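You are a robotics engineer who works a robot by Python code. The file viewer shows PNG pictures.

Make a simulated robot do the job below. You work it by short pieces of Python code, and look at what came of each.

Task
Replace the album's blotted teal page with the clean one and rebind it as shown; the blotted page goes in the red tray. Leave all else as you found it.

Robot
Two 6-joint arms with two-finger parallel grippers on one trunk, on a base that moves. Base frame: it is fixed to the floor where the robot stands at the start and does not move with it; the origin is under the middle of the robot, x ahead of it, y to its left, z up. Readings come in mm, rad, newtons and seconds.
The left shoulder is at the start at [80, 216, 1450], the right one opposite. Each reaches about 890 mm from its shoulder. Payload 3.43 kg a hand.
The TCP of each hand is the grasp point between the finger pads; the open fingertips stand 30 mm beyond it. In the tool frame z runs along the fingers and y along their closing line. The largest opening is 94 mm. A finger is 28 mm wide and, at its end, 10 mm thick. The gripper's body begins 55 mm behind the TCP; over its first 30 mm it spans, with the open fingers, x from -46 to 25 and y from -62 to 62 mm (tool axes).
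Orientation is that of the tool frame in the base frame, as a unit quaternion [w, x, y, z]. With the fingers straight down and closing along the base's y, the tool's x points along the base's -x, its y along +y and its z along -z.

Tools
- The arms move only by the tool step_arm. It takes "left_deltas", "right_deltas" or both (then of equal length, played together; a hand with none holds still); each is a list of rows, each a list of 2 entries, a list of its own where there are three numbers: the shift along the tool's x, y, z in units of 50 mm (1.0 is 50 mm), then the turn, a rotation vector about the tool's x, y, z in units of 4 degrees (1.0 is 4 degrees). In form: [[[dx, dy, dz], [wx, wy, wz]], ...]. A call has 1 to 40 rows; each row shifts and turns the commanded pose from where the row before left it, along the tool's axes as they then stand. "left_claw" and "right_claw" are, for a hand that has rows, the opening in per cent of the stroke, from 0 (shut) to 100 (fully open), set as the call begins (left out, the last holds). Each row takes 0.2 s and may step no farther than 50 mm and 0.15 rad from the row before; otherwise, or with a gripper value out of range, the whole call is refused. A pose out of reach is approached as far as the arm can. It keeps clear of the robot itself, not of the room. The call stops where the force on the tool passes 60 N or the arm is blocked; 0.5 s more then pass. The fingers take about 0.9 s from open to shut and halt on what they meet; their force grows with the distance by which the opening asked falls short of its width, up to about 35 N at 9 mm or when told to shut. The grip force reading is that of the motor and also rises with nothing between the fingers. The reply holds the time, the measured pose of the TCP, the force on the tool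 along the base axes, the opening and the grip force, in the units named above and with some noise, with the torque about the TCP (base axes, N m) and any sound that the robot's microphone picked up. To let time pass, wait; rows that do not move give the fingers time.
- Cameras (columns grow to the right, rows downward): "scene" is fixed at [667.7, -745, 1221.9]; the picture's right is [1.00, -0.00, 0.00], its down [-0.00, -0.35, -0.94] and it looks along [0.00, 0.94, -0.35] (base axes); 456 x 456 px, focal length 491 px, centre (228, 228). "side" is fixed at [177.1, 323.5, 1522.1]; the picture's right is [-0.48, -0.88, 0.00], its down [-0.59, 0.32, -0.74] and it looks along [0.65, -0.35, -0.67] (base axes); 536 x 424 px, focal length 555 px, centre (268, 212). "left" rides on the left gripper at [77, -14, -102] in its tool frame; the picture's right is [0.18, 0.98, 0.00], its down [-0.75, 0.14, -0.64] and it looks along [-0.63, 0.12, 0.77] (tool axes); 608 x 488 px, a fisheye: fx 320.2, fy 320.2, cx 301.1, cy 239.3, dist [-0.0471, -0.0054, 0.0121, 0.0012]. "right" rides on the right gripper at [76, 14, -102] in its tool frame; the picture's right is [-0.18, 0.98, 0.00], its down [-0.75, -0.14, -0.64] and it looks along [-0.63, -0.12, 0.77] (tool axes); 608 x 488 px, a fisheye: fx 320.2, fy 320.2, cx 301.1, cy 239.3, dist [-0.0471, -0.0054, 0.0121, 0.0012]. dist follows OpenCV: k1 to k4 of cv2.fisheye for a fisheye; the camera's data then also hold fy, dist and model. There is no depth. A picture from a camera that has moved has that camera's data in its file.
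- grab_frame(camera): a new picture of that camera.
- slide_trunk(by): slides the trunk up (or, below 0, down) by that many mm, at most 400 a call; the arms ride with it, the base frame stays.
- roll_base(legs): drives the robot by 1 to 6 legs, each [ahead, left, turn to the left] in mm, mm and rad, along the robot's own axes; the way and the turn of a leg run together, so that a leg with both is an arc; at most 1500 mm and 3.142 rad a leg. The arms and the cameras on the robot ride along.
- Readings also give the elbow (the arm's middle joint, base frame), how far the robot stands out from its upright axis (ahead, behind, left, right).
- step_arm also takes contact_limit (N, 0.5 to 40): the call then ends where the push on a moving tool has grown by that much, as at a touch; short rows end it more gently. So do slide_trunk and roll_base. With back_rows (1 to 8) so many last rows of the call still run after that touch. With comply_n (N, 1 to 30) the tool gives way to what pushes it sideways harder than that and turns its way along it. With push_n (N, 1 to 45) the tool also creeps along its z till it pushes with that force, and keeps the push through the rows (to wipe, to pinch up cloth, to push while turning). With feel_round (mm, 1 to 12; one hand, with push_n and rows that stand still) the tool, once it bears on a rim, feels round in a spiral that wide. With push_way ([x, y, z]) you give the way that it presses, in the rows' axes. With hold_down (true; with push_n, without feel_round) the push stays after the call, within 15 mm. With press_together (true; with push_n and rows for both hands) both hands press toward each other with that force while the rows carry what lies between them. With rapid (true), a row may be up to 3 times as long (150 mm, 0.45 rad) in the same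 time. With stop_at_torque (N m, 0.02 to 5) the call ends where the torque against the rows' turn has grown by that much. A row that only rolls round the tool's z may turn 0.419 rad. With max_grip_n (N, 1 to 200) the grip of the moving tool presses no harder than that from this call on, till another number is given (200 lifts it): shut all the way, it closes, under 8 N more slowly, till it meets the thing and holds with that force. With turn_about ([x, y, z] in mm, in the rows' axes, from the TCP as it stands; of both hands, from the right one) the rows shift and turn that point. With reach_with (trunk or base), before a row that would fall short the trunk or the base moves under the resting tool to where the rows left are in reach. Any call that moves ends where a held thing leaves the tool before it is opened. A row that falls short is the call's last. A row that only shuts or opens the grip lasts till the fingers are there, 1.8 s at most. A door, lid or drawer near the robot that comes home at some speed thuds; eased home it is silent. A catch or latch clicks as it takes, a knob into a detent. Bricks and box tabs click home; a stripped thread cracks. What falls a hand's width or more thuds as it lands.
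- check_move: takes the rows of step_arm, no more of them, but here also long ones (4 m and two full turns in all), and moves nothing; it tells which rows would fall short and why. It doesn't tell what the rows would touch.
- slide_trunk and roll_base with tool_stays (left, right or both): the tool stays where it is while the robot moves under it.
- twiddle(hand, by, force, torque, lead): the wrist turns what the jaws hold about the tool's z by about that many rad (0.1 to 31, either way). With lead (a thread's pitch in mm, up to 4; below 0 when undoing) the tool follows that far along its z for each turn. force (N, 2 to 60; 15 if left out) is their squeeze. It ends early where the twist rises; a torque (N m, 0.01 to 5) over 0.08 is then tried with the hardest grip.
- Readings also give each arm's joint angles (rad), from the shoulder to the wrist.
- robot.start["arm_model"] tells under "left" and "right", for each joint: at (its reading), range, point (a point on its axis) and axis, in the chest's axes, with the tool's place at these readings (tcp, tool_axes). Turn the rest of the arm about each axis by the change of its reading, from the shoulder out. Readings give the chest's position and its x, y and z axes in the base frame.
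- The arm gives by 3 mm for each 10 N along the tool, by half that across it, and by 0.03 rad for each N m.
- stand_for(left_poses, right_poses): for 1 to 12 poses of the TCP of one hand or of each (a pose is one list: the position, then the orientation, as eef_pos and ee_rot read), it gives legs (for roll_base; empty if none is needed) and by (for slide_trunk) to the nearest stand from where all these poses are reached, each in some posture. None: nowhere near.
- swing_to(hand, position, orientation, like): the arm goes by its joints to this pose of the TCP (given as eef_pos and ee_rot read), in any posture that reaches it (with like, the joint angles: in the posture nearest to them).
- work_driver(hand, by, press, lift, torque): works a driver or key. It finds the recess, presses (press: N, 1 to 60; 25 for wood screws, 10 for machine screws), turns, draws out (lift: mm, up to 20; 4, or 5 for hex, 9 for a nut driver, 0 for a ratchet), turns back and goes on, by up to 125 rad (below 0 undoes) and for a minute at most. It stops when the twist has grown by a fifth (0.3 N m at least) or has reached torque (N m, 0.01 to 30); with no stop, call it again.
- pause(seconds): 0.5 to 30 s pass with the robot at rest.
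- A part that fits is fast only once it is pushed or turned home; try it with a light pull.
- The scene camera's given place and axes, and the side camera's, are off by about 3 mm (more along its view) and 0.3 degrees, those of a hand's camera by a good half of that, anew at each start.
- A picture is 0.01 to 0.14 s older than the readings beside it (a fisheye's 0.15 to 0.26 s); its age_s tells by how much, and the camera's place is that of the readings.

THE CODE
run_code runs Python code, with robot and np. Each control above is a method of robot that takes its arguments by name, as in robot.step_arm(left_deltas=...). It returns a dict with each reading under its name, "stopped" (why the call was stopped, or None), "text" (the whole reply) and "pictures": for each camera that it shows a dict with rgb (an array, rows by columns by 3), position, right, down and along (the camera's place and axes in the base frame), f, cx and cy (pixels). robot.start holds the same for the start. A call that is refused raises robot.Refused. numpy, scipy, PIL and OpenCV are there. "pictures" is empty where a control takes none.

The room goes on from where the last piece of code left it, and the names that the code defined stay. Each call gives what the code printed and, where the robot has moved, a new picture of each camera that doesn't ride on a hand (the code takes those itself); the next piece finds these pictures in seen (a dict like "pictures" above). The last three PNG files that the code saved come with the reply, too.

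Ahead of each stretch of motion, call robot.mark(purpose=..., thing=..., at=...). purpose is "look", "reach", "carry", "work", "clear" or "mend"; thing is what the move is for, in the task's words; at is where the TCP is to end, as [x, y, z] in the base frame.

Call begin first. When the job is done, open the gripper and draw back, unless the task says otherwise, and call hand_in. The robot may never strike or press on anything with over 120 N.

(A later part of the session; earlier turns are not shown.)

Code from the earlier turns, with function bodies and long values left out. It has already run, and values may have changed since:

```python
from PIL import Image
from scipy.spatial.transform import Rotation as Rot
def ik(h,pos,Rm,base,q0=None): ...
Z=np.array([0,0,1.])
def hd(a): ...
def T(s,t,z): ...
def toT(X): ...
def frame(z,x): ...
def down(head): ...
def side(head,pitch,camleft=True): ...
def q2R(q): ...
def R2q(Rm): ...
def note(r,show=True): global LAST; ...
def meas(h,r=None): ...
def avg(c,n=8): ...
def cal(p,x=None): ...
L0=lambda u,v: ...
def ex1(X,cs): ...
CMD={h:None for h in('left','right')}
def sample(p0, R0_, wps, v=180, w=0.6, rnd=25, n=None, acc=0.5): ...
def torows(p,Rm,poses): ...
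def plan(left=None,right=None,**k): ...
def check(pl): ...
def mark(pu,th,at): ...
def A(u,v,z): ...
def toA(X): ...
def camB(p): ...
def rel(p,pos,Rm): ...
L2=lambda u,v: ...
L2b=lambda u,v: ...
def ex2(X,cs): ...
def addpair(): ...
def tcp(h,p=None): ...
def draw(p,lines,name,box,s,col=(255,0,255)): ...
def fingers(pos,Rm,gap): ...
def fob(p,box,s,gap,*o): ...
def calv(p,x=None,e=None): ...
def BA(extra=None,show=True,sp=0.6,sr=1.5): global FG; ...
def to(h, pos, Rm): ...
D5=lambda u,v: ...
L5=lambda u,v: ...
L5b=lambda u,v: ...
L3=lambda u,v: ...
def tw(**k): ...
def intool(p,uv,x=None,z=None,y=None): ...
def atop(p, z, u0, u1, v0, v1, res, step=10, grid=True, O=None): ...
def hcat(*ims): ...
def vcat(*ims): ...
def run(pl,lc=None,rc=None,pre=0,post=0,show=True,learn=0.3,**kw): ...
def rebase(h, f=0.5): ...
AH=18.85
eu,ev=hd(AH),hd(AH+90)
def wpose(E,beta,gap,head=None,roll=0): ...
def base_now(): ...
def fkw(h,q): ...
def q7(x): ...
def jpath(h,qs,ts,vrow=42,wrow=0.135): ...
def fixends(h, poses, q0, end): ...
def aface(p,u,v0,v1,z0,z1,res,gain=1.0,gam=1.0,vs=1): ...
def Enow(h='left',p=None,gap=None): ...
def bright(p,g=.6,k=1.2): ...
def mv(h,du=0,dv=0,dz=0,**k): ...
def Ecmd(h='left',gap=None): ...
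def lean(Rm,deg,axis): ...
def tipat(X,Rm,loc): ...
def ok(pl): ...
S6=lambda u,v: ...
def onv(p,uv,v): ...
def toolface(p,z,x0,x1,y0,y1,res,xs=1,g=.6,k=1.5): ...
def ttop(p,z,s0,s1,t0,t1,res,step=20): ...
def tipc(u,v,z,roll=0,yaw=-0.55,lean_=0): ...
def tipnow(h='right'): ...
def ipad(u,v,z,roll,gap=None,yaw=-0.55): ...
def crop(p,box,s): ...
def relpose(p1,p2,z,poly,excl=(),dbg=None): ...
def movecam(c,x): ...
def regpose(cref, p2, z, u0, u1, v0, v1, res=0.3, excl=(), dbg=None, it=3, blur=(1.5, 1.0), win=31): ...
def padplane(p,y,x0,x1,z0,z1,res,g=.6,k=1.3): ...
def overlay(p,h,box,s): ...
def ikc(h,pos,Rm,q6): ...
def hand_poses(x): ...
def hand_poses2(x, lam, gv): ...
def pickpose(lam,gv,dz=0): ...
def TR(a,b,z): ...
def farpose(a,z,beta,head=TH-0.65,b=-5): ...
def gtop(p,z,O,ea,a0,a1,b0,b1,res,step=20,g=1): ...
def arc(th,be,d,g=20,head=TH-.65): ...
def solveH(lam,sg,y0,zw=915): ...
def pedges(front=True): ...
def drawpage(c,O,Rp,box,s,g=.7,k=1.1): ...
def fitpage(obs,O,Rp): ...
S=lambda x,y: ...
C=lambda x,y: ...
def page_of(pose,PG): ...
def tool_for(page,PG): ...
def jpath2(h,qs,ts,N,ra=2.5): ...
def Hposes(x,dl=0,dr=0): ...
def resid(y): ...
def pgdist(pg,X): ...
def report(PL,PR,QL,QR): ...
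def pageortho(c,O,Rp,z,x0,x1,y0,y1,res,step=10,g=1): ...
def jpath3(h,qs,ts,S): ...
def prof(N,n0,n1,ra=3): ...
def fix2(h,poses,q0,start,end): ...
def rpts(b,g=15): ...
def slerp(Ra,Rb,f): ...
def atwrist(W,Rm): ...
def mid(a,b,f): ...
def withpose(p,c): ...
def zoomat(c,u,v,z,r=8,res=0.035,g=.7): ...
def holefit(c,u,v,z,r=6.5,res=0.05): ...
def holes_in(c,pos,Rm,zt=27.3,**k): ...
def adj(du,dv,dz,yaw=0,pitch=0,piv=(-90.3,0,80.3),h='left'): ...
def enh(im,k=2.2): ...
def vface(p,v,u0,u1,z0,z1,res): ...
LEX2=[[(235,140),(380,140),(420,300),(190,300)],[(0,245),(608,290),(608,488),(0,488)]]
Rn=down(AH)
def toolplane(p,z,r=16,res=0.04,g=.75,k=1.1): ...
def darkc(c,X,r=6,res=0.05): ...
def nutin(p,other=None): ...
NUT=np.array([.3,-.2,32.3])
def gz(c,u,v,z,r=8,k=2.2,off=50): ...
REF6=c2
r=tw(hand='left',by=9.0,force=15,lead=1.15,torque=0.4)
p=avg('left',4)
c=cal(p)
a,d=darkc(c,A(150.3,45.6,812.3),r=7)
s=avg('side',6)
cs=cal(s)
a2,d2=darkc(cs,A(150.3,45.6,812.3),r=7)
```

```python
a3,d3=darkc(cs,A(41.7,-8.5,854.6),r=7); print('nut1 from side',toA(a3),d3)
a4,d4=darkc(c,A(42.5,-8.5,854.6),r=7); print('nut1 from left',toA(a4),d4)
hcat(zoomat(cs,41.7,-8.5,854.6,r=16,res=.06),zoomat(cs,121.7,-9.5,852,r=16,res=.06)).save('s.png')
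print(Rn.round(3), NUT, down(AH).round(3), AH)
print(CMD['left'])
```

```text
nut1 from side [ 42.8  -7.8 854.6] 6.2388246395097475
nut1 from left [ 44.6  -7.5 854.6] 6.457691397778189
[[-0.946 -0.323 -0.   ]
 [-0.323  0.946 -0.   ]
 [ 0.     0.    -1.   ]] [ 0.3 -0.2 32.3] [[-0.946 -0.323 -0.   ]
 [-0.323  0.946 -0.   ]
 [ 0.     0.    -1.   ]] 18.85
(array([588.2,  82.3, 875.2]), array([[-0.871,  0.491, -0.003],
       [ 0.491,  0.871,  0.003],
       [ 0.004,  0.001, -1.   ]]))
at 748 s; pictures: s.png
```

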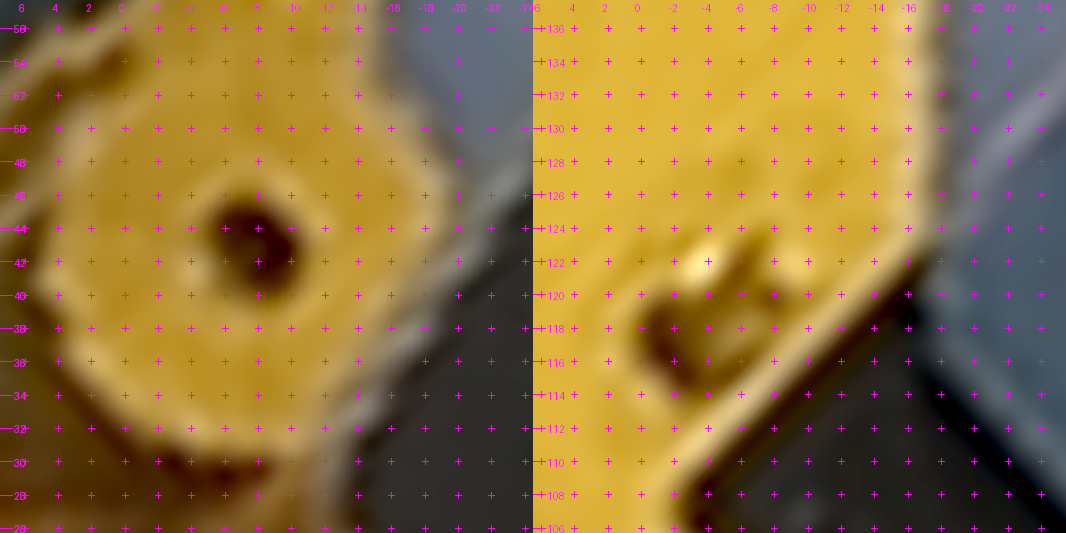

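```python
p0,R0=CMD['left']
tgt=A(151.3,46.0,846)
mark('reach','second nut',A(151.3,46.0,832))
pl=ok(plan(left=[(p0+Z*30,R0),(A(135,40,900),Rn),(A(151.3,46.0,875),Rn),(tgt,Rn)],v=130,w=0.6,rnd=14))
print(len(pl['left']))
for q,Rm in pl['left']: print(toA(q))
```

```text
13
[ 43.9  -8.5 880.3]
[ 44.   -8.4 895.4]
[ 51.9  -4.2 904.7]
[ 64.7   2.6 904. ]
[ 77.6   9.4 903.3]
[ 90.4  16.2 902.5]
[103.2  23.1 901.8]
[116.   29.9 901.1]
[128.8  36.7 900.3]
[142.1  42.6 889.1]
[151.   45.9 866.4]
[151.3  46.  851.1]
[151.3  46.  846. ]
at 748 s; pictures: scene, side
```

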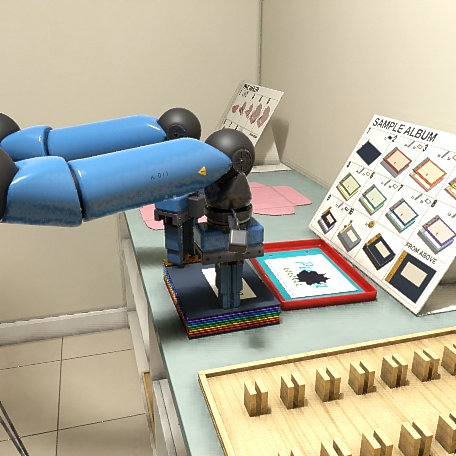

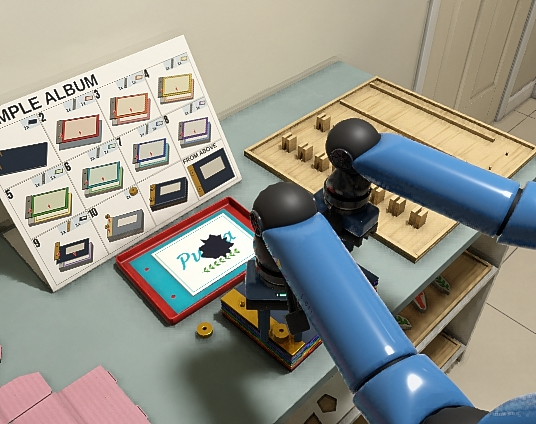

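```python
r=run(pl,lc=35)
p=avg('left',4); l=nutin(p)
hcat(Image.fromarray(p['rgb']),toolplane(p,tcp('left',p)[0][2]-812.3,r=20,res=.08)).save('l.png')
print(toA(tcp('left',p)[0]), r.get('right_still pressing with'))
```

```text
t 751.0 wall 26 stopped: None
  left [672.  170.  848.8] A [151.5  47.4 848.8] err [-0.3  1.4  2.8] [4. 3. 0.] F [-0.6, -0.1, -0.4] T [0.01, 0.01, 0.01] gap 35.3 gf 0.0 q [-0.13  0.59  0.    0.88 -0.   -1.48  0.19]
nut in tool [ 0.35 -1.93 37.05] d 6.22 spacing 
[151.6  47.2 849.4] 15
at 751 s; pictures: scene, side, l.png
```

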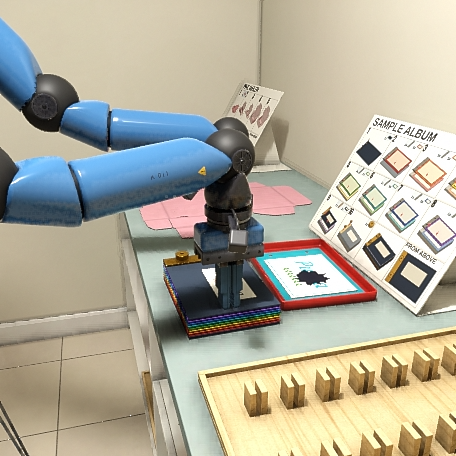

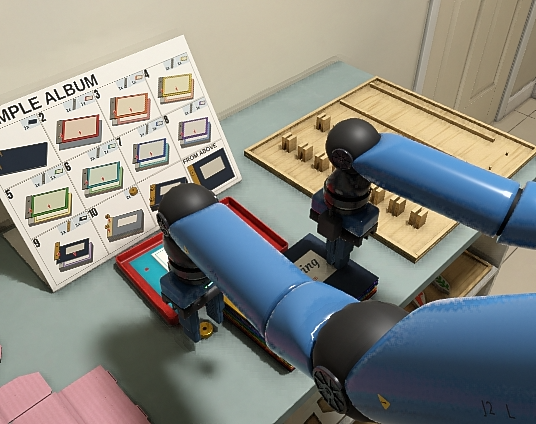

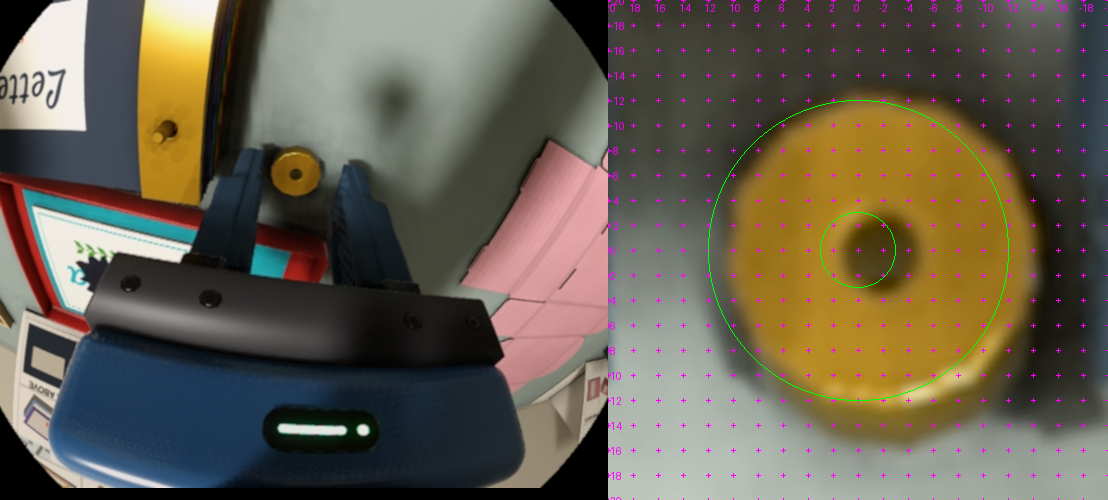

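```python
PN2a=p
r=run(ok(plan(left=[mv('left',du=-0.2,dv=-1.7,dz=-16.6)],v=50,acc=0.3)))
p=avg('left',4); PN2b=p; l=nutin(p)
hcat(Image.fromarray(p['rgb']),toolplane(p,20.1,r=20,res=.08)).save('l.png')
print(toA(tcp('left',p)[0]))
```

```text
t 752.0 wall 9 stopped: None
  left [671.2 167.8 831.4] A [150.   45.6 831.4] err [-1.4  0.8  2. ] [ 4.  3. -2.] F [0.0, -0.6, -0.8] T [0.01, 0.0, 0.01] gap 35.3 gf 0.0 q [-0.14  0.6   0.    0.81 -0.   -1.41  0.2 ]
nut in tool [ 0.42  0.57 18.26] d 6.29 spacing 
[149.3  44.8 830.6]
at 752 s; pictures: scene, side, l.png
```

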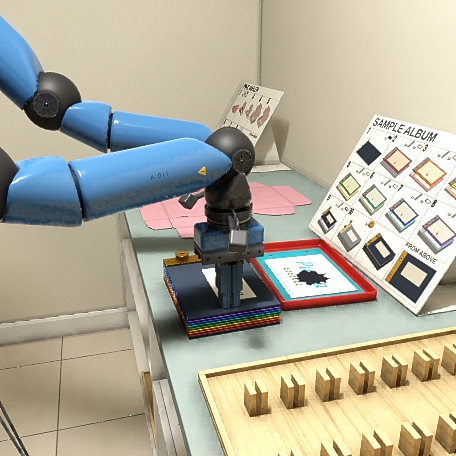

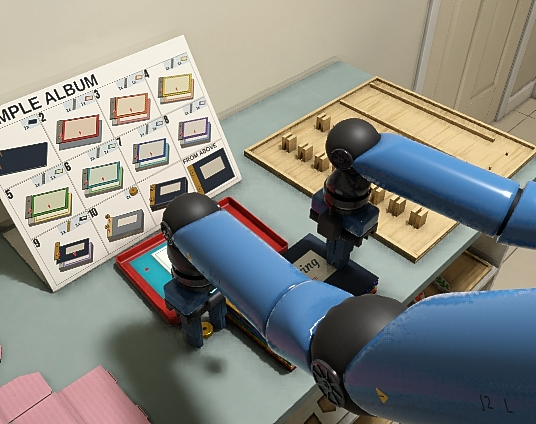

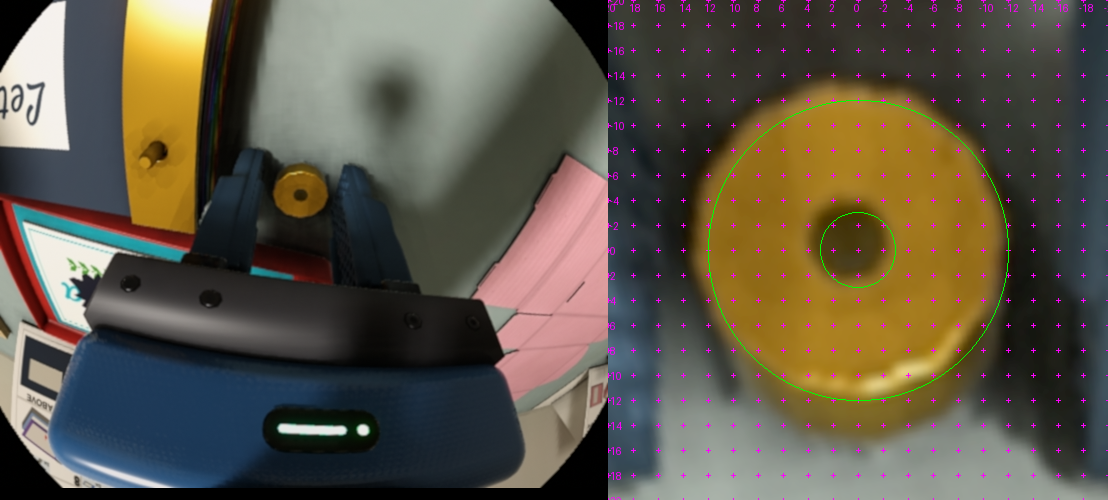

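```python
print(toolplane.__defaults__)
r=run({'left':[mv('left',dz=1.2)]},lc=10,post=5,max_grip_n=20)
p=avg('left',4); PN2c=p; l=nutin(p)
hcat(Image.fromarray(p['rgb']),toolplane(p,20.1,r=20,res=.08)).save('l.png')
print(toA(tcp('left',p)[0]))
```

```text
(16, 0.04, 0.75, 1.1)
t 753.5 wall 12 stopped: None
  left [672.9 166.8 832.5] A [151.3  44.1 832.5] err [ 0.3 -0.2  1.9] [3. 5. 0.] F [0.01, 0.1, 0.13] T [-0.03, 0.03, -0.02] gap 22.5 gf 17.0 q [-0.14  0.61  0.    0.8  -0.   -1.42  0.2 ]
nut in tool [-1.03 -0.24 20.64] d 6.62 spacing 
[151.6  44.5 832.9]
at 753 s; pictures: scene, side, l.png
```

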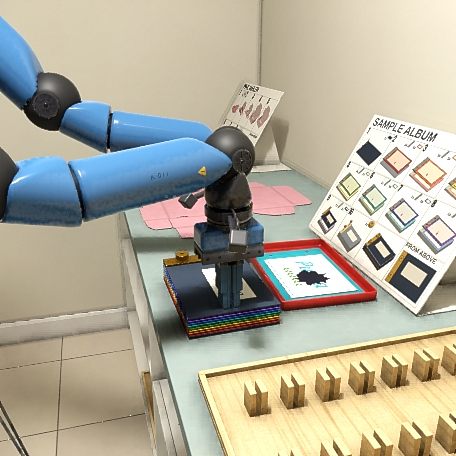

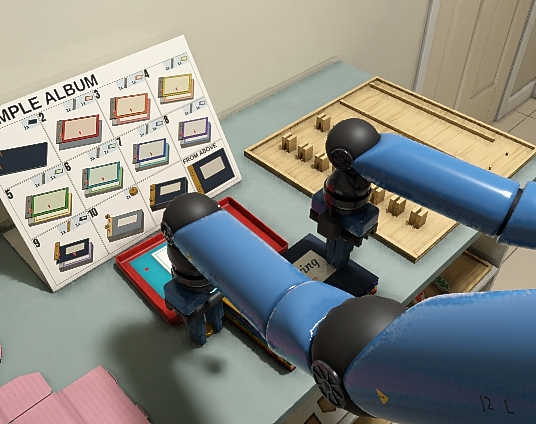

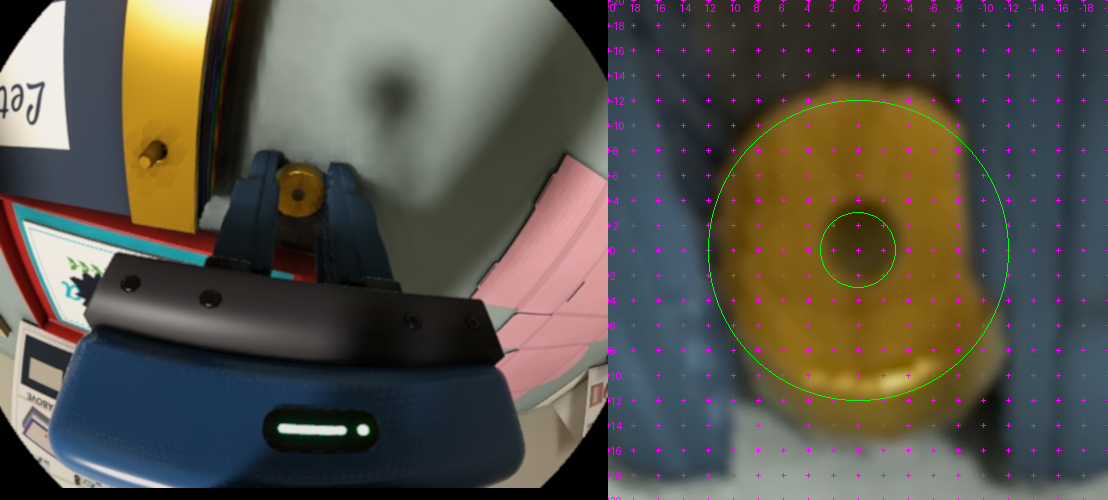

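```python
NUT2=np.array([-0.4,-0.2,31.6])
p0,R0=CMD['left']
mark('carry','second nut to the far post',A(122.2,-9.2,880))
pl=ok(plan(left=[(A(151,44,896),Rn),(A(122.0,-9.7,900),Rn)],v=110,rnd=16))
for q,Rm in pl['left']: print(toA(q))
r=run(pl,post=1)
p=avg('left',5); PN2d=p
c2,pos2,R2=regpose(REF6,p,838.5,55,130,-150,-48,excl=LEX2,blur=(1,1),dbg='d.png')
print('nut',toA(pos2+R2@NUT2))
hcat(Image.fromarray(p['rgb']),toolplane(p,19.6,r=20,res=.08)).save('l.png')
print(toA(darkc(c2,A(37.5,-10.9,854.7),r=7)[0]))
hcat(zoomat(c2,117.5,-11.8,852,r=12,res=.045),zoomat(c2,37.5,-10.9,854.7,r=14,res=.053)).save('z.png')
```

```text
[151.1  44.3 834.4]
[151.1  44.2 845.9]
[151.   44.1 865.1]
[150.9  43.8 884. ]
[146.9  36.4 895.4]
[138.4  20.6 897.7]
[129.3   3.8 899. ]
[123.8  -6.3 899.7]
[122.   -9.7 900. ]
t 755.5 wall 21 stopped: None
  left [662.3 108.2 902.4] A [122.3  -8.  902.4] err [-0.2  1.7  2.4] [0. 0. 0.] F [-0.4, -0.2, -0.4] T [-0.01, 0.01, 0.0] gap 22.5 gf 20.6 q [-0.24  0.52  0.    1.18  0.   -1.7   0.3 ]
reg n 97 res 0.08 shift [-2.5 -1.8 -0.4] rot [-6.2  5.   4.8]
nut [120.1 -10.2 870.6]
[ 38.5 -10.6 854.7]
at 756 s; pictures: scene, side, d.png, l.png, z.png
```

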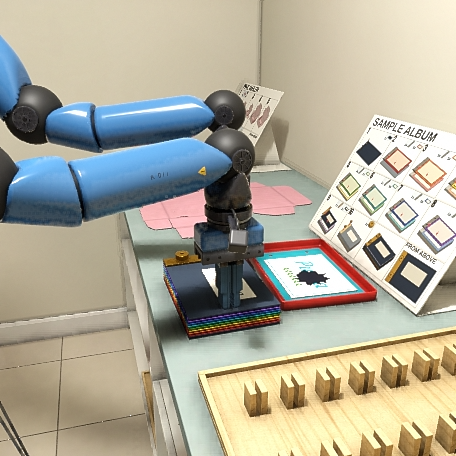

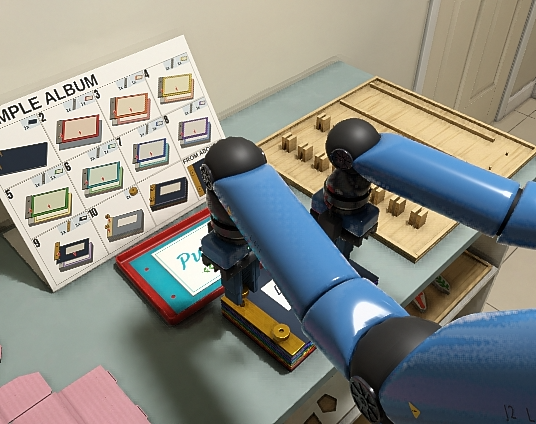

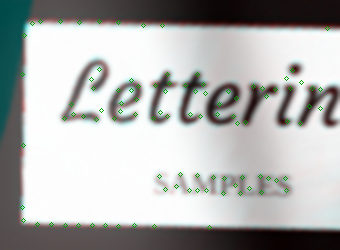

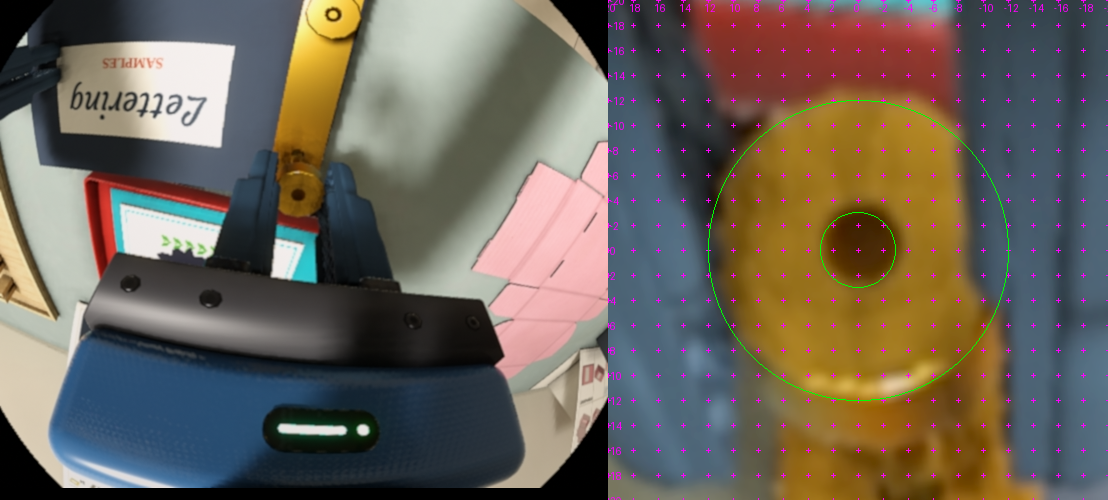

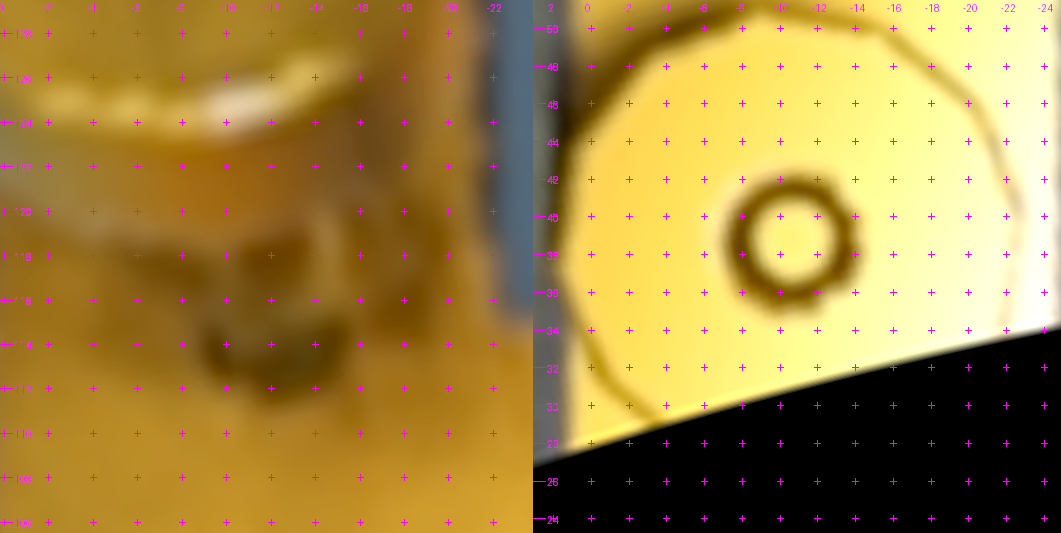

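```python
r=run(ok(plan(left=[mv('left',du=-1.5,dv=-1.3,dz=-15.5)],v=40,acc=0.3)),post=1)
p=avg('left',5); PN2e=p
c2,pos2,R2=regpose(REF6,p,838.5,55,130,-150,-48,excl=LEX2,blur=(1,1))
print('nut',toA(pos2+R2@NUT2), 'cam',toA(c2['position']))
s=avg('side',8); cs=cal(s)
hcat(Image.fromarray(p['rgb']),crop(s['rgb'],(215,275,275,335),8)).save('l.png')
hcat(zoomat(c2,117.5,-11.8,842.7,r=12,res=.045),zoomat(c2,37.5,-10.9,854.7,r=14,res=.053)).save('z.png')
```

```text
t 756.6 wall 11 stopped: None
  left [661.8 105.9 886.2] A [121.1 -10.  886.2] err [0.3 1.2 1.7] [-0.  2.  0.] F [0.2, -0.6, -0.4] T [0.04, 0.04, 0.01] gap 22.5 gf 20.8 q [-0.25  0.51  0.    1.14  0.   -1.66  0.31]
reg n 97 res 0.09 shift [-2.2 -2.4  1. ] rot [-9.9  2.8  3.7]
nut [117.  -13.4 855.6] cam [ 43.6 -25.3 990.4]
at 757 s; pictures: scene, side, l.png, z.png
```

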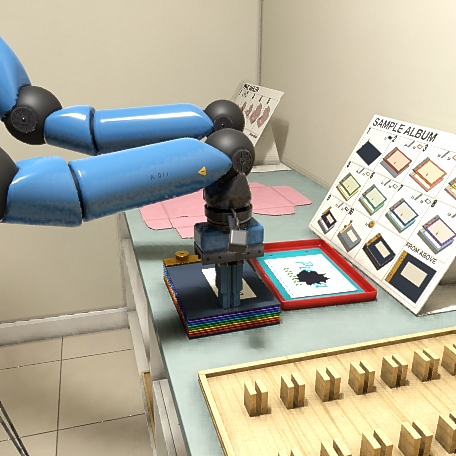

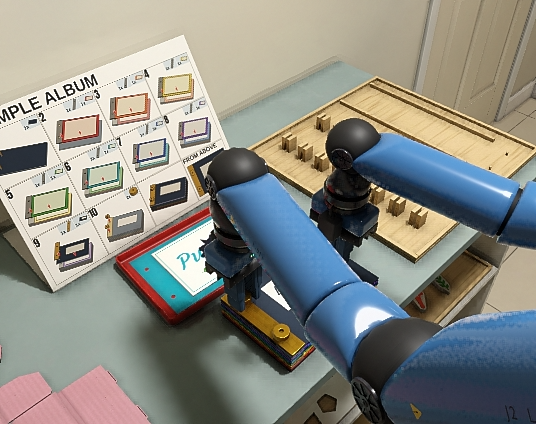

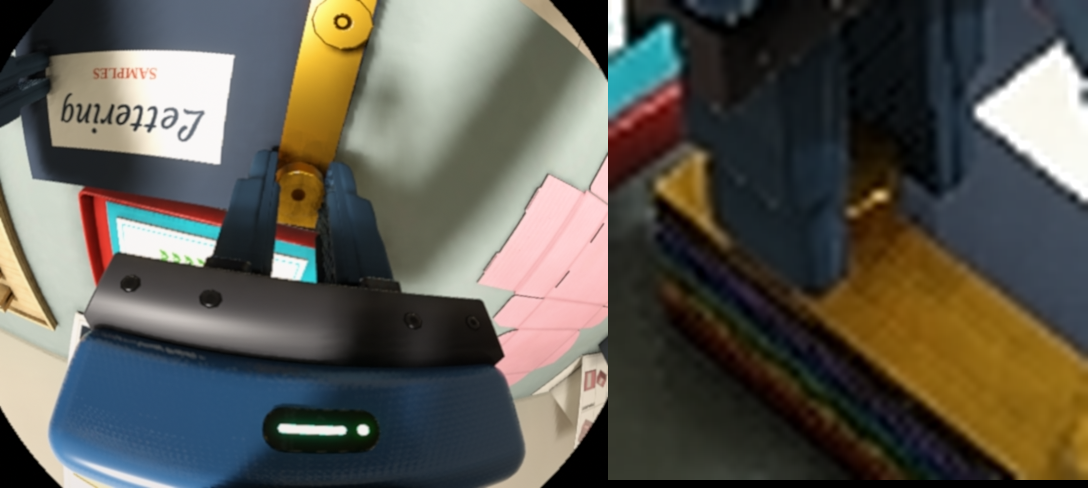

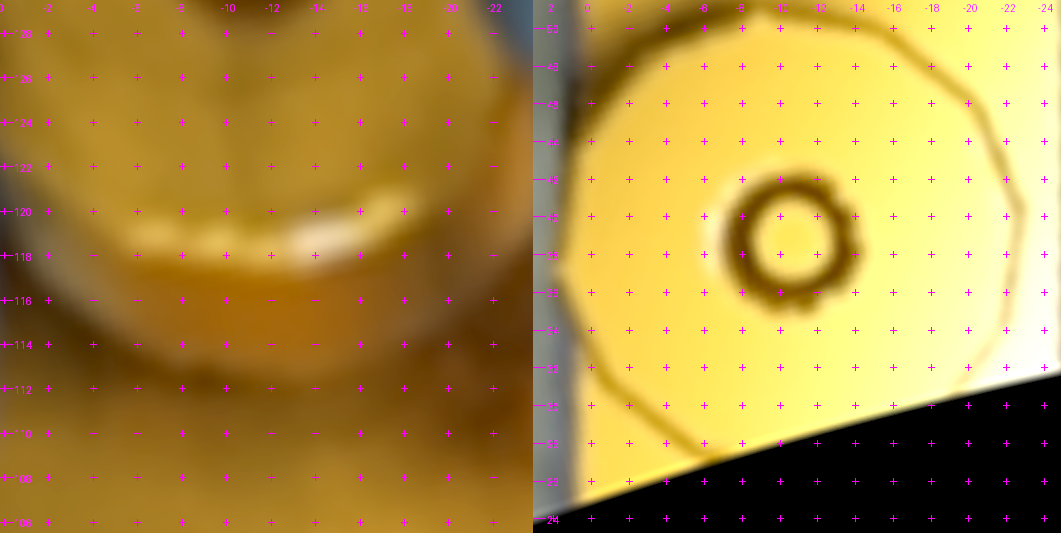

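```python
r=run({'left':[mv('left',du=0.35,dv=0.45,dz=-0.8),mv('left',du=0.7,dv=0.9,dz=-1.6)]},post=1)
p=avg('left',5); PN2f=p
c2,pos2,R2=regpose(REF6,p,838.5,55,130,-150,-48,excl=LEX2,blur=(1,1))
print('nut',toA(pos2+R2@NUT2), 'cam',toA(c2['position']), R2[:,2].round(4))
print(toA(darkc(c2,A(38.5,-10.6,854.7),r=7)[0]))
```

```text
t 757.4 wall 7 stopped: None
  left [663.  105.6 884.6] A [122.2 -10.7 884.6] err [ 1.1 -0.2  1.7] [-0.  2.  0.] F [-1.5, 1.3, 0.0] T [0.08, 0.11, 0.03] gap 22.5 gf 20.7 q [-0.25  0.51  0.    1.13  0.   -1.65  0.31]
reg n 97 res 0.09 shift [-4.  -1.6  1.3] rot [-9.1  1.6  5.1]
nut [116.7 -12.6 853.7] cam [ 43.1 -24.7 988.4] [-0.006 -0.01  -1.   ]
[ 38.6 -10.3 854.7]
at 757 s; pictures: scene, side
```

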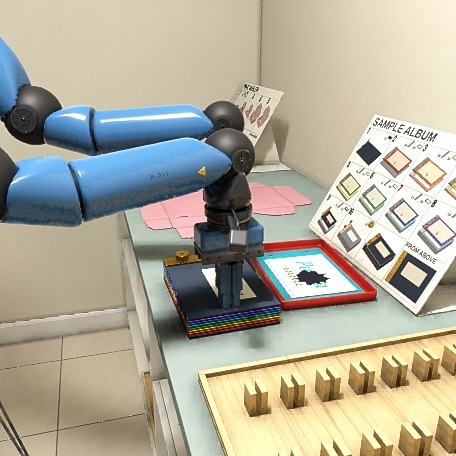

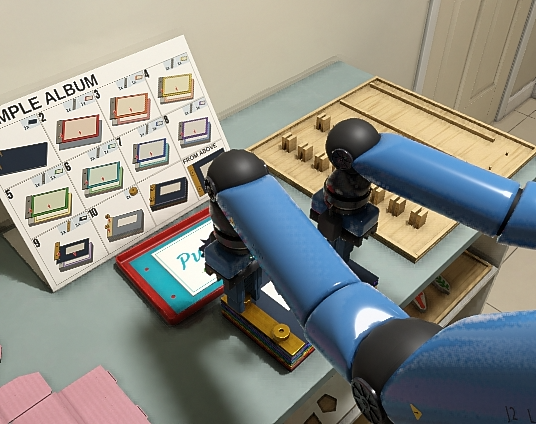

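```python
r=note(robot.pause(seconds=0.8),False)
print(r['left_mean force'],r['left_wrist_torque'],r['left_eef_pos'],toA(np.array(r['left_eef_pos'])))
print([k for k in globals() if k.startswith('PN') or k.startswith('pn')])
```

```text
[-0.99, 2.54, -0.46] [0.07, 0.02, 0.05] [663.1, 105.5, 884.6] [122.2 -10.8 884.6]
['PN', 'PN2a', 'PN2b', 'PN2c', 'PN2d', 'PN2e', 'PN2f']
at 758 s; pictures: scene, side
```

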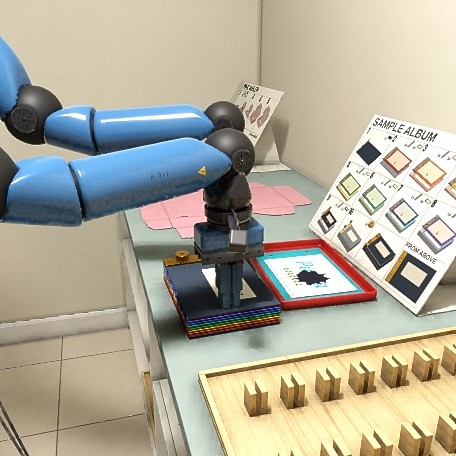

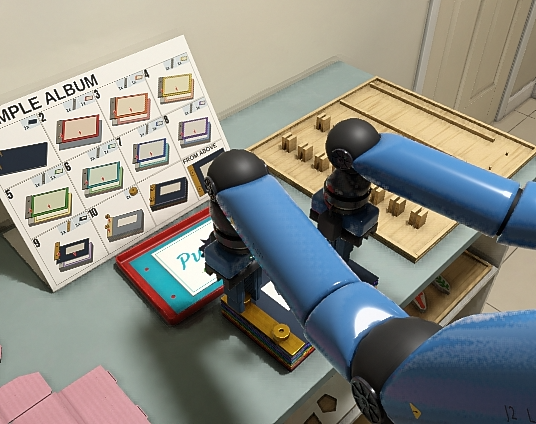

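```python
rows=[mv('left',dv=min(0.5,0.25*(i+1)),dz=-0.65*(i+1)) for i in range(10)]
r=run({'left':rows},contact_limit=6)
p=avg('left',5); PN2g=p
c2,pos2,R2=regpose(REF6,p,838.5,55,130,-150,-48,excl=LEX2,blur=(1,1))
print('nut',toA(pos2+R2@NUT2), 'cam',toA(c2['position']), R2[:,2].round(4))
hcat(Image.fromarray(p['rgb']),toolplane(p,19.6,r=20,res=.08)).save('l.png')
```

```text
t 760.8 wall 25 stopped: stopped in row 10 (left hand): the force on the tool changed by as much as was asked; the commanded pose now lies on the row's line, as far along as the tool got
  left [661.  107.1 880.3] A [120.8  -8.6 880.3] err [-0.7  0.8  0. ] [-0.  2.  0.] F [-0.8, 1.9, 1.3] T [0.02, 0.01, -0.05] gap 22.5 gf 20.7 q [-0.25  0.51  0.    1.12  0.   -1.64  0.3 ]
reg n 97 res 0.1 shift [-3.8 -1.9 -1.2] rot [-9.5  4.7  2. ]
nut [117.3 -12.1 849.1] cam [ 43.8 -23.9 983.9] [-0.006 -0.011 -1.   ]
at 761 s; pictures: scene, side, l.png
```

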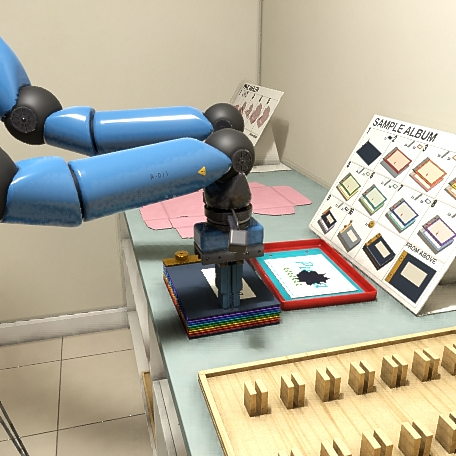

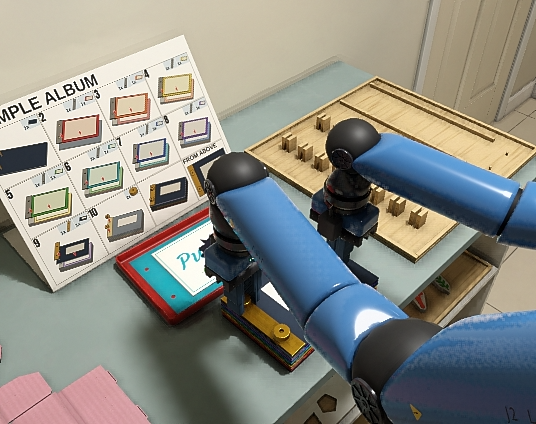

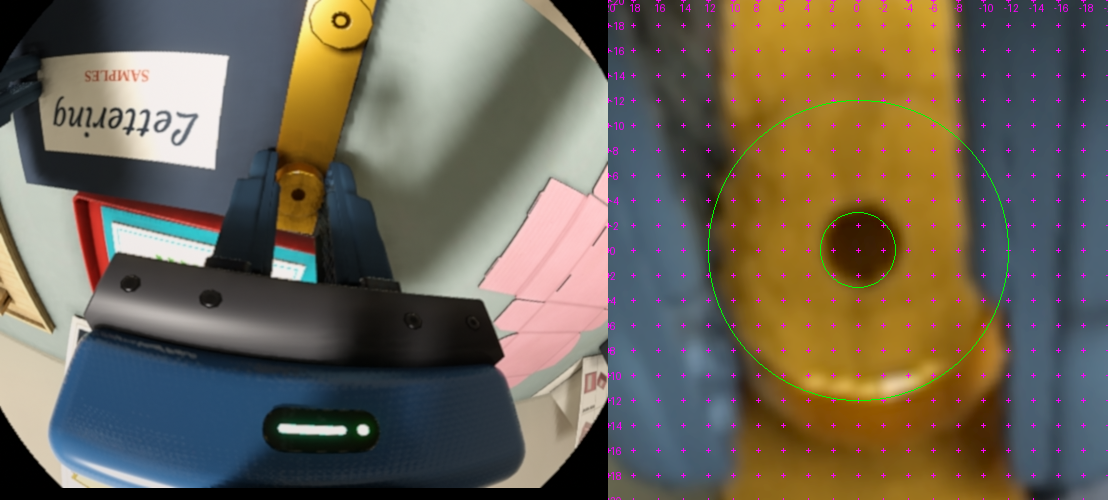

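```python
mark('work','second nut on the far post',[661,107,875])
r=run({'left':[mv('left',dv=0.3,dz=-0.9)]},post=1)
r=tw(hand='left',by=12.6,force=15,lead=1.15)
CMD['left']=meas('left')
p=avg('left',3); PN2h=p
hcat(Image.fromarray(p['rgb']),toolplane(p,19.6,r=20,res=.08)).save('l.png')
```

```text
t 761.2 wall 5 stopped: None
  left [661.  107.1 880.3] A [120.8  -8.6 880.3] err [-0.6  0.5  0.9] [0. 0. 0.] F [1.6, 0.9, 1.8] T [0.01, 0.01, 0.01] gap 22.5 gf 20.9 q [-0.25  0.51  0.    1.13  0.   -1.64  0.3 ]
t 807.1 stopped: None
  left [662.3, 107.2, 879.4] [-0.004, -0.146, 0.989, 0.003] F [-0.4, -0.2, -0.8] T [0.02, -0.02, -0.05] gap 35.5 gf 0.2 q [-0.25, 0.518, 0.0, 1.105, -0.005, -1.635, 0.269]
  right [673.0, -71.4, 869.7] [-0.005, 0.813, -0.582, 0.001] F [-0.8, -0.1, 14.4] T [0.12, 0.06, 0.0] gap 5.3 gf 0.0 q [-0.26, 0.386, 0.0, 1.281, 0.003, -1.658, -1.37]
['clock: 807.1', 'fingers rolled: 12.601', 'strokes: 6'] wall 405
at 807 s; pictures: scene, side, l.png
```

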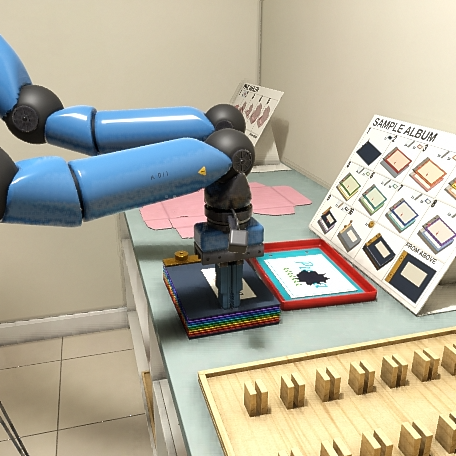

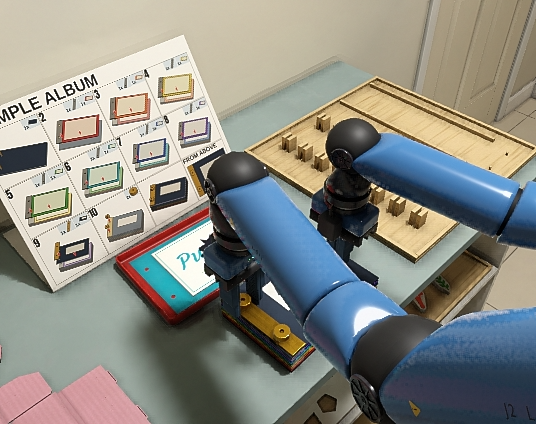

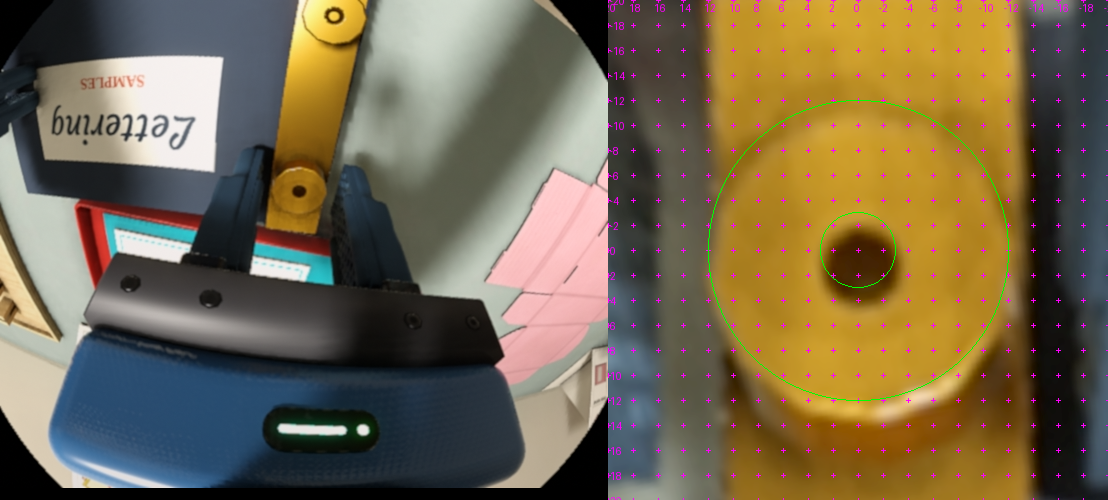

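```python
r=tw(hand='left',by=12.6,force=15,lead=1.15)
CMD['left']=meas('left')
p=avg('left',2); PN2i=p
hcat(Image.fromarray(p['rgb']),toolplane(p,19.6,r=20,res=.08)).save('l.png')
```

```text
t 858.9 stopped: None
  left [662.9, 108.1, 876.8] [-0.008, -0.139, 0.99, 0.002] F [-0.3, 0.6, 0.5] T [0.02, -0.01, -0.02] gap 35.6 gf 0.1 q [-0.248, 0.527, 0.0, 1.082, -0.003, -1.628, 0.255]
  right [673.0, -71.4, 869.7] [-0.005, 0.813, -0.582, 0.001] F [0.1, -0.3, 13.7] T [0.12, 0.07, 0.01] gap 5.3 gf 0.0 q [-0.26, 0.386, 0.0, 1.281, 0.003, -1.658, -1.368]
['clock: 858.9', 'fingers rolled: 12.584', 'strokes: 6'] wall 416
at 859 s; pictures: scene, side, l.png
```

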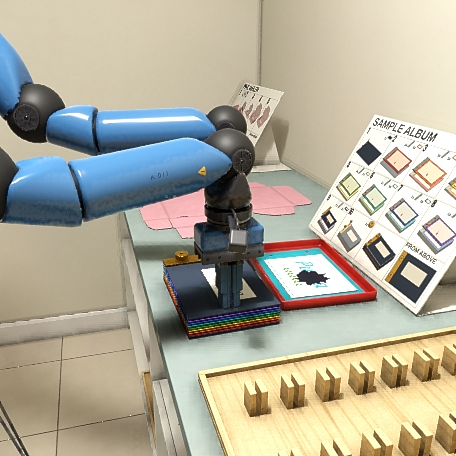

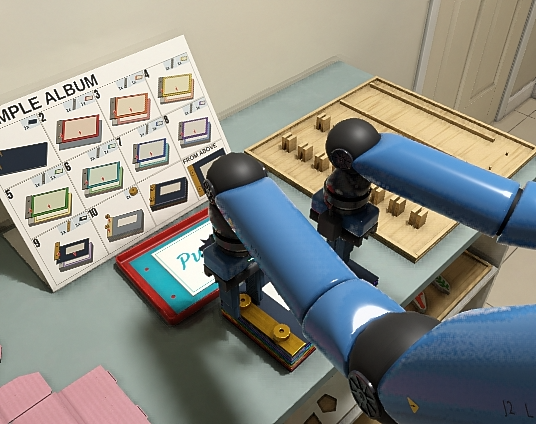

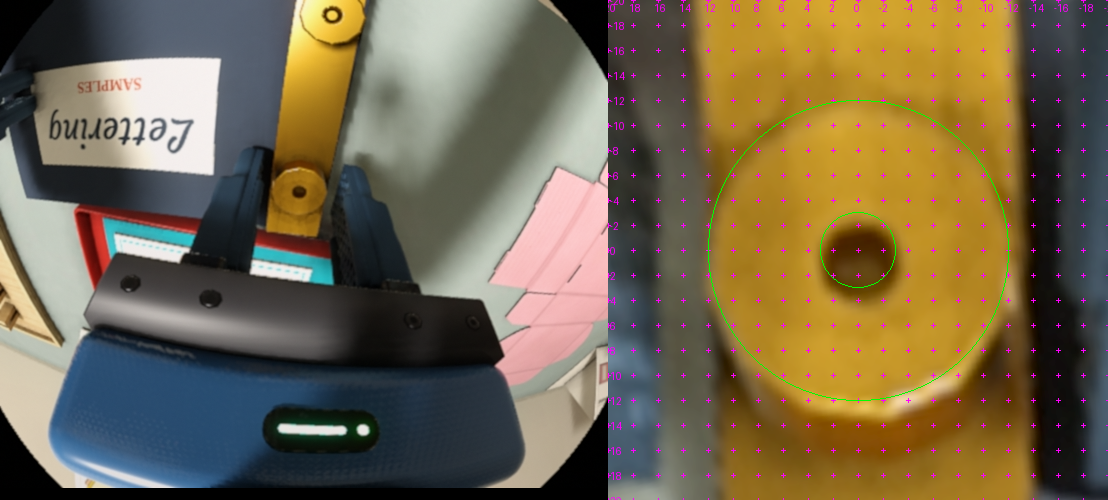

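```python
r=tw(hand='left',by=9.0,force=15,lead=1.15,torque=0.4)
CMD['left']=meas('left')
p=avg('left',4); PN2j=p
hcat(Image.fromarray(p['rgb']),toolplane(p,19.6,r=20,res=.08)).save('l.png')
```

```text
t 883.7 stopped: the twist at the wrist rose to the torque asked for
  left [663.5, 106.2, 875.7] [-0.008, 0.253, 0.967, 0.002] F [-0.4, 0.0, -0.1] T [0.0, 0.01, 0.02] gap 36.3 gf 0.1 q [-0.251, 0.531, 0.0, 1.073, -0.007, -1.62, -0.531]
  right [673.0, -71.4, 869.7] [-0.005, 0.813, -0.582, 0.001] F [-0.2, 0.5, 14.4] T [0.1, 0.07, -0.03] gap 5.3 gf 0.1 q [-0.26, 0.386, 0.0, 1.281, 0.003, -1.658, -1.368]
['clock: 883.7', 'fingers rolled: 3.84', 'strokes: 4', 'stopped: the twist at the wrist rose to the torque asked for'] wall 211
at 884 s; pictures: scene, side, l.png
```

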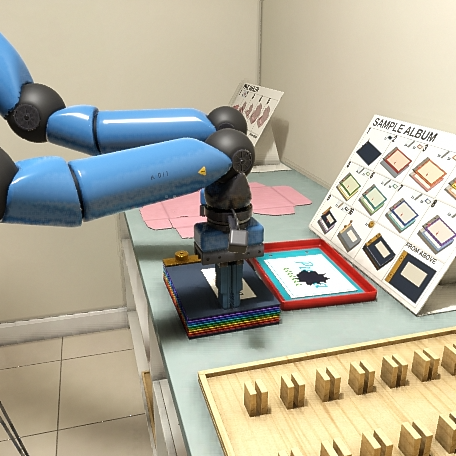

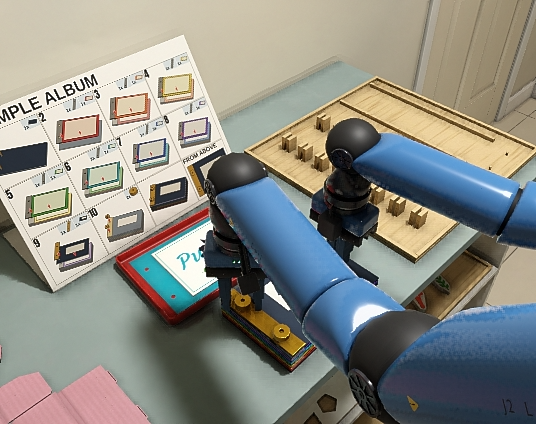

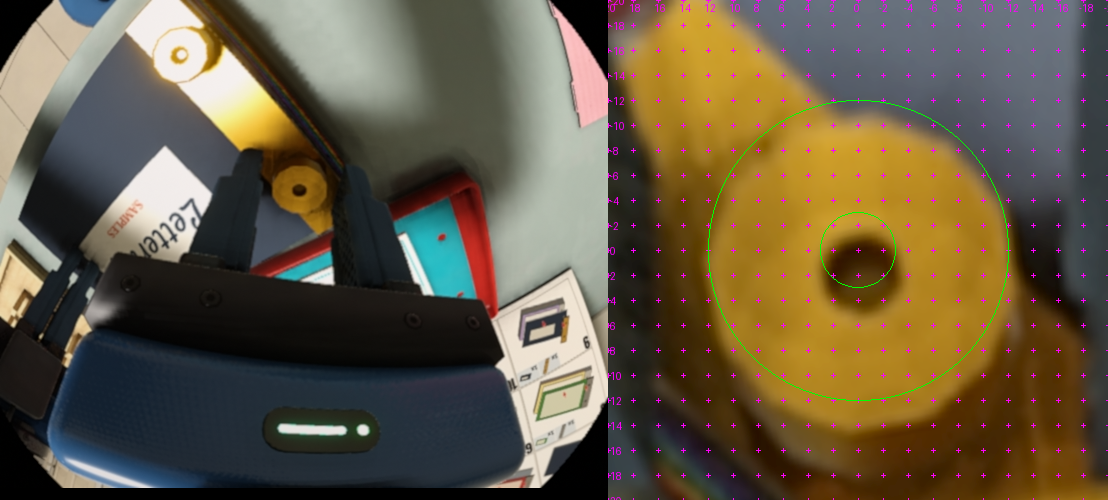

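```python
pL,RL=CMD['left']; pR,RR=CMD['right']
eL=A(-10,110,1000); eR=A(-10,-250,1000)
RRe=down(AH+45)
mark('clear','album, both hands off',eL)
pl=ok(plan(left=[(pL+Z*50,RL),(eL,Rn)],right=[(pR+Z*55,RR),(eR,RRe)],v=150,w=0.6,rnd=20))
for (a,_),(b,_) in zip(pl['left'],pl['right']): print(toA(a),toA(b))
```

```text
Traceback (most recent call last):
  File "code195", line 5, in <module>
    pl=ok(plan(left=[(pL+Z*50,RL),(eL,Rn)],right=[(pR+Z*55,RR),(eR,RRe)],v=150,w=0.6,rnd=20))
  File "code50", line 10, in ok
    if 'every row is in reach' not in r['text']: raise RuntimeError(r['text'])
                                                 ^^^^^^^^^^^^^^^^^^^^^^^^^^^^^
RuntimeError: left hand would fall short: row 8, 9, 10, 11 (row 8: joint 5 at its end (1 is at the shoulder); short by 27.0 mm and 0.105 rad; the last pose is in reach with the trunk moved by 100.0 mm; with reach_with the robot looks for a place from which the rows are in reach)
right hand would fall short: row 8, 9, 10, 11 (row 8: joint 5 at its end (1 is at the shoulder); short by 7.0 mm and 0.035 rad; the last pose is in reach with the trunk moved by 50.0 mm; with reach_with the robot looks for a place from which the rows are in reach)
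at 884 s; pictures: scene, side
```

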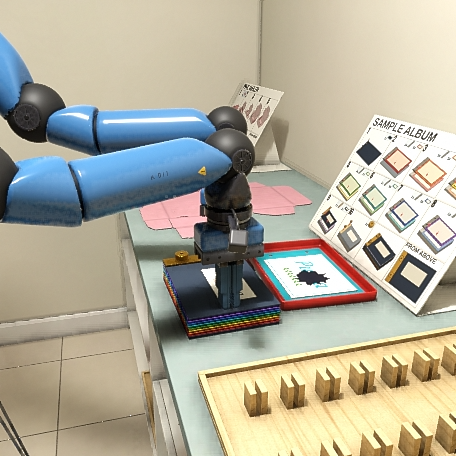

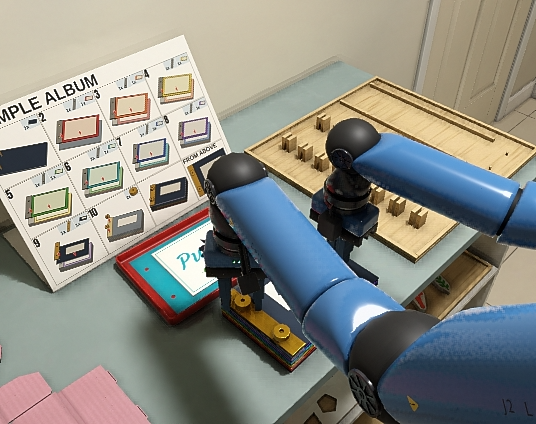

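```python
tl=Rot.from_rotvec(-ev*np.radians(22)).as_matrix()
eL=A(0,110,990); eR=A(0,-250,990)
mark('clear','album, both hands off',eL)
pl=ok(plan(left=[(pL+Z*50,RL),(eL,tl@Rn)],right=[(pR+Z*55,RR),(eR,tl@down(AH+55))],v=150,w=0.6,rnd=20,acc=0.3))
for (a,_),(b,_) in zip(pl['left'],pl['right']): print(toA(a),toA(b))
r=run(pl,lc=94,rc=94,max_grip_n=200)
pl_=avg('left',4); pr_=avg('right',4); s=avg('side',8); sc=avg('scene',8)
hcat(Image.fromarray(pl_['rgb']),Image.fromarray(pr_['rgb'])).save('h.png')
hcat(crop(s['rgb'],(100,180,400,390),4)).save('s.png')
hcat(crop(sc['rgb'],(150,220,390,350),5)).save('c.png')
```

```text
[122.8 -10.2 885.4] [  72.9 -182.6  874.1]
[122.3  -9.7 913.8] [  72.9 -182.6  898.4]
[113.3  -0.9 930.6] [  70.5 -184.8  919. ]
[ 97.9  14.2 938.8] [  62.4 -192.4  930.9]
[ 82.4  29.3 946.9] [  52.5 -201.5  940.3]
[ 67.   44.5 955. ] [  42.7 -210.6  949.6]
[ 51.5  59.6 963. ] [  32.8 -219.7  958.9]
[ 36.1  74.7 971.1] [  23.  -228.8  968.2]
[ 20.6  89.8 979.2] [  13.1 -237.9  977.6]
[  5.2 105.  987.3] [   3.3 -247.   986.9]
[  0. 110. 990.] [   0. -250.  990.]
t 887.1 wall 8 stopped: None
  left [508.2 179.2 990.4] A [ -0.6 109.  990.4] err [-0.2 -1.1  0.4] [-1.  5. -2.] F [-0.6, 0.7, 0.0] T [0.01, 0.05, -0.02] gap 94.1 gf 0.1 q [-0.07 -0.04  0.    2.2  -0.05 -1.78  0.11]
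  right [ 624.4 -160.3  984.9] A [  -0.3 -249.8  984.9] err [-0.3  0.1 -5.1] [4. 1. 2.] F [-0.2, -0.6, -0.3] T [0.02, 0.04, -0.02] gap 94.0 gf 0.0 q [-0.15  0.01  0.    2.12 -0.03 -1.75 -0.88]
at 887 s; pictures: scene, side, h.png, s.png, c.png
```

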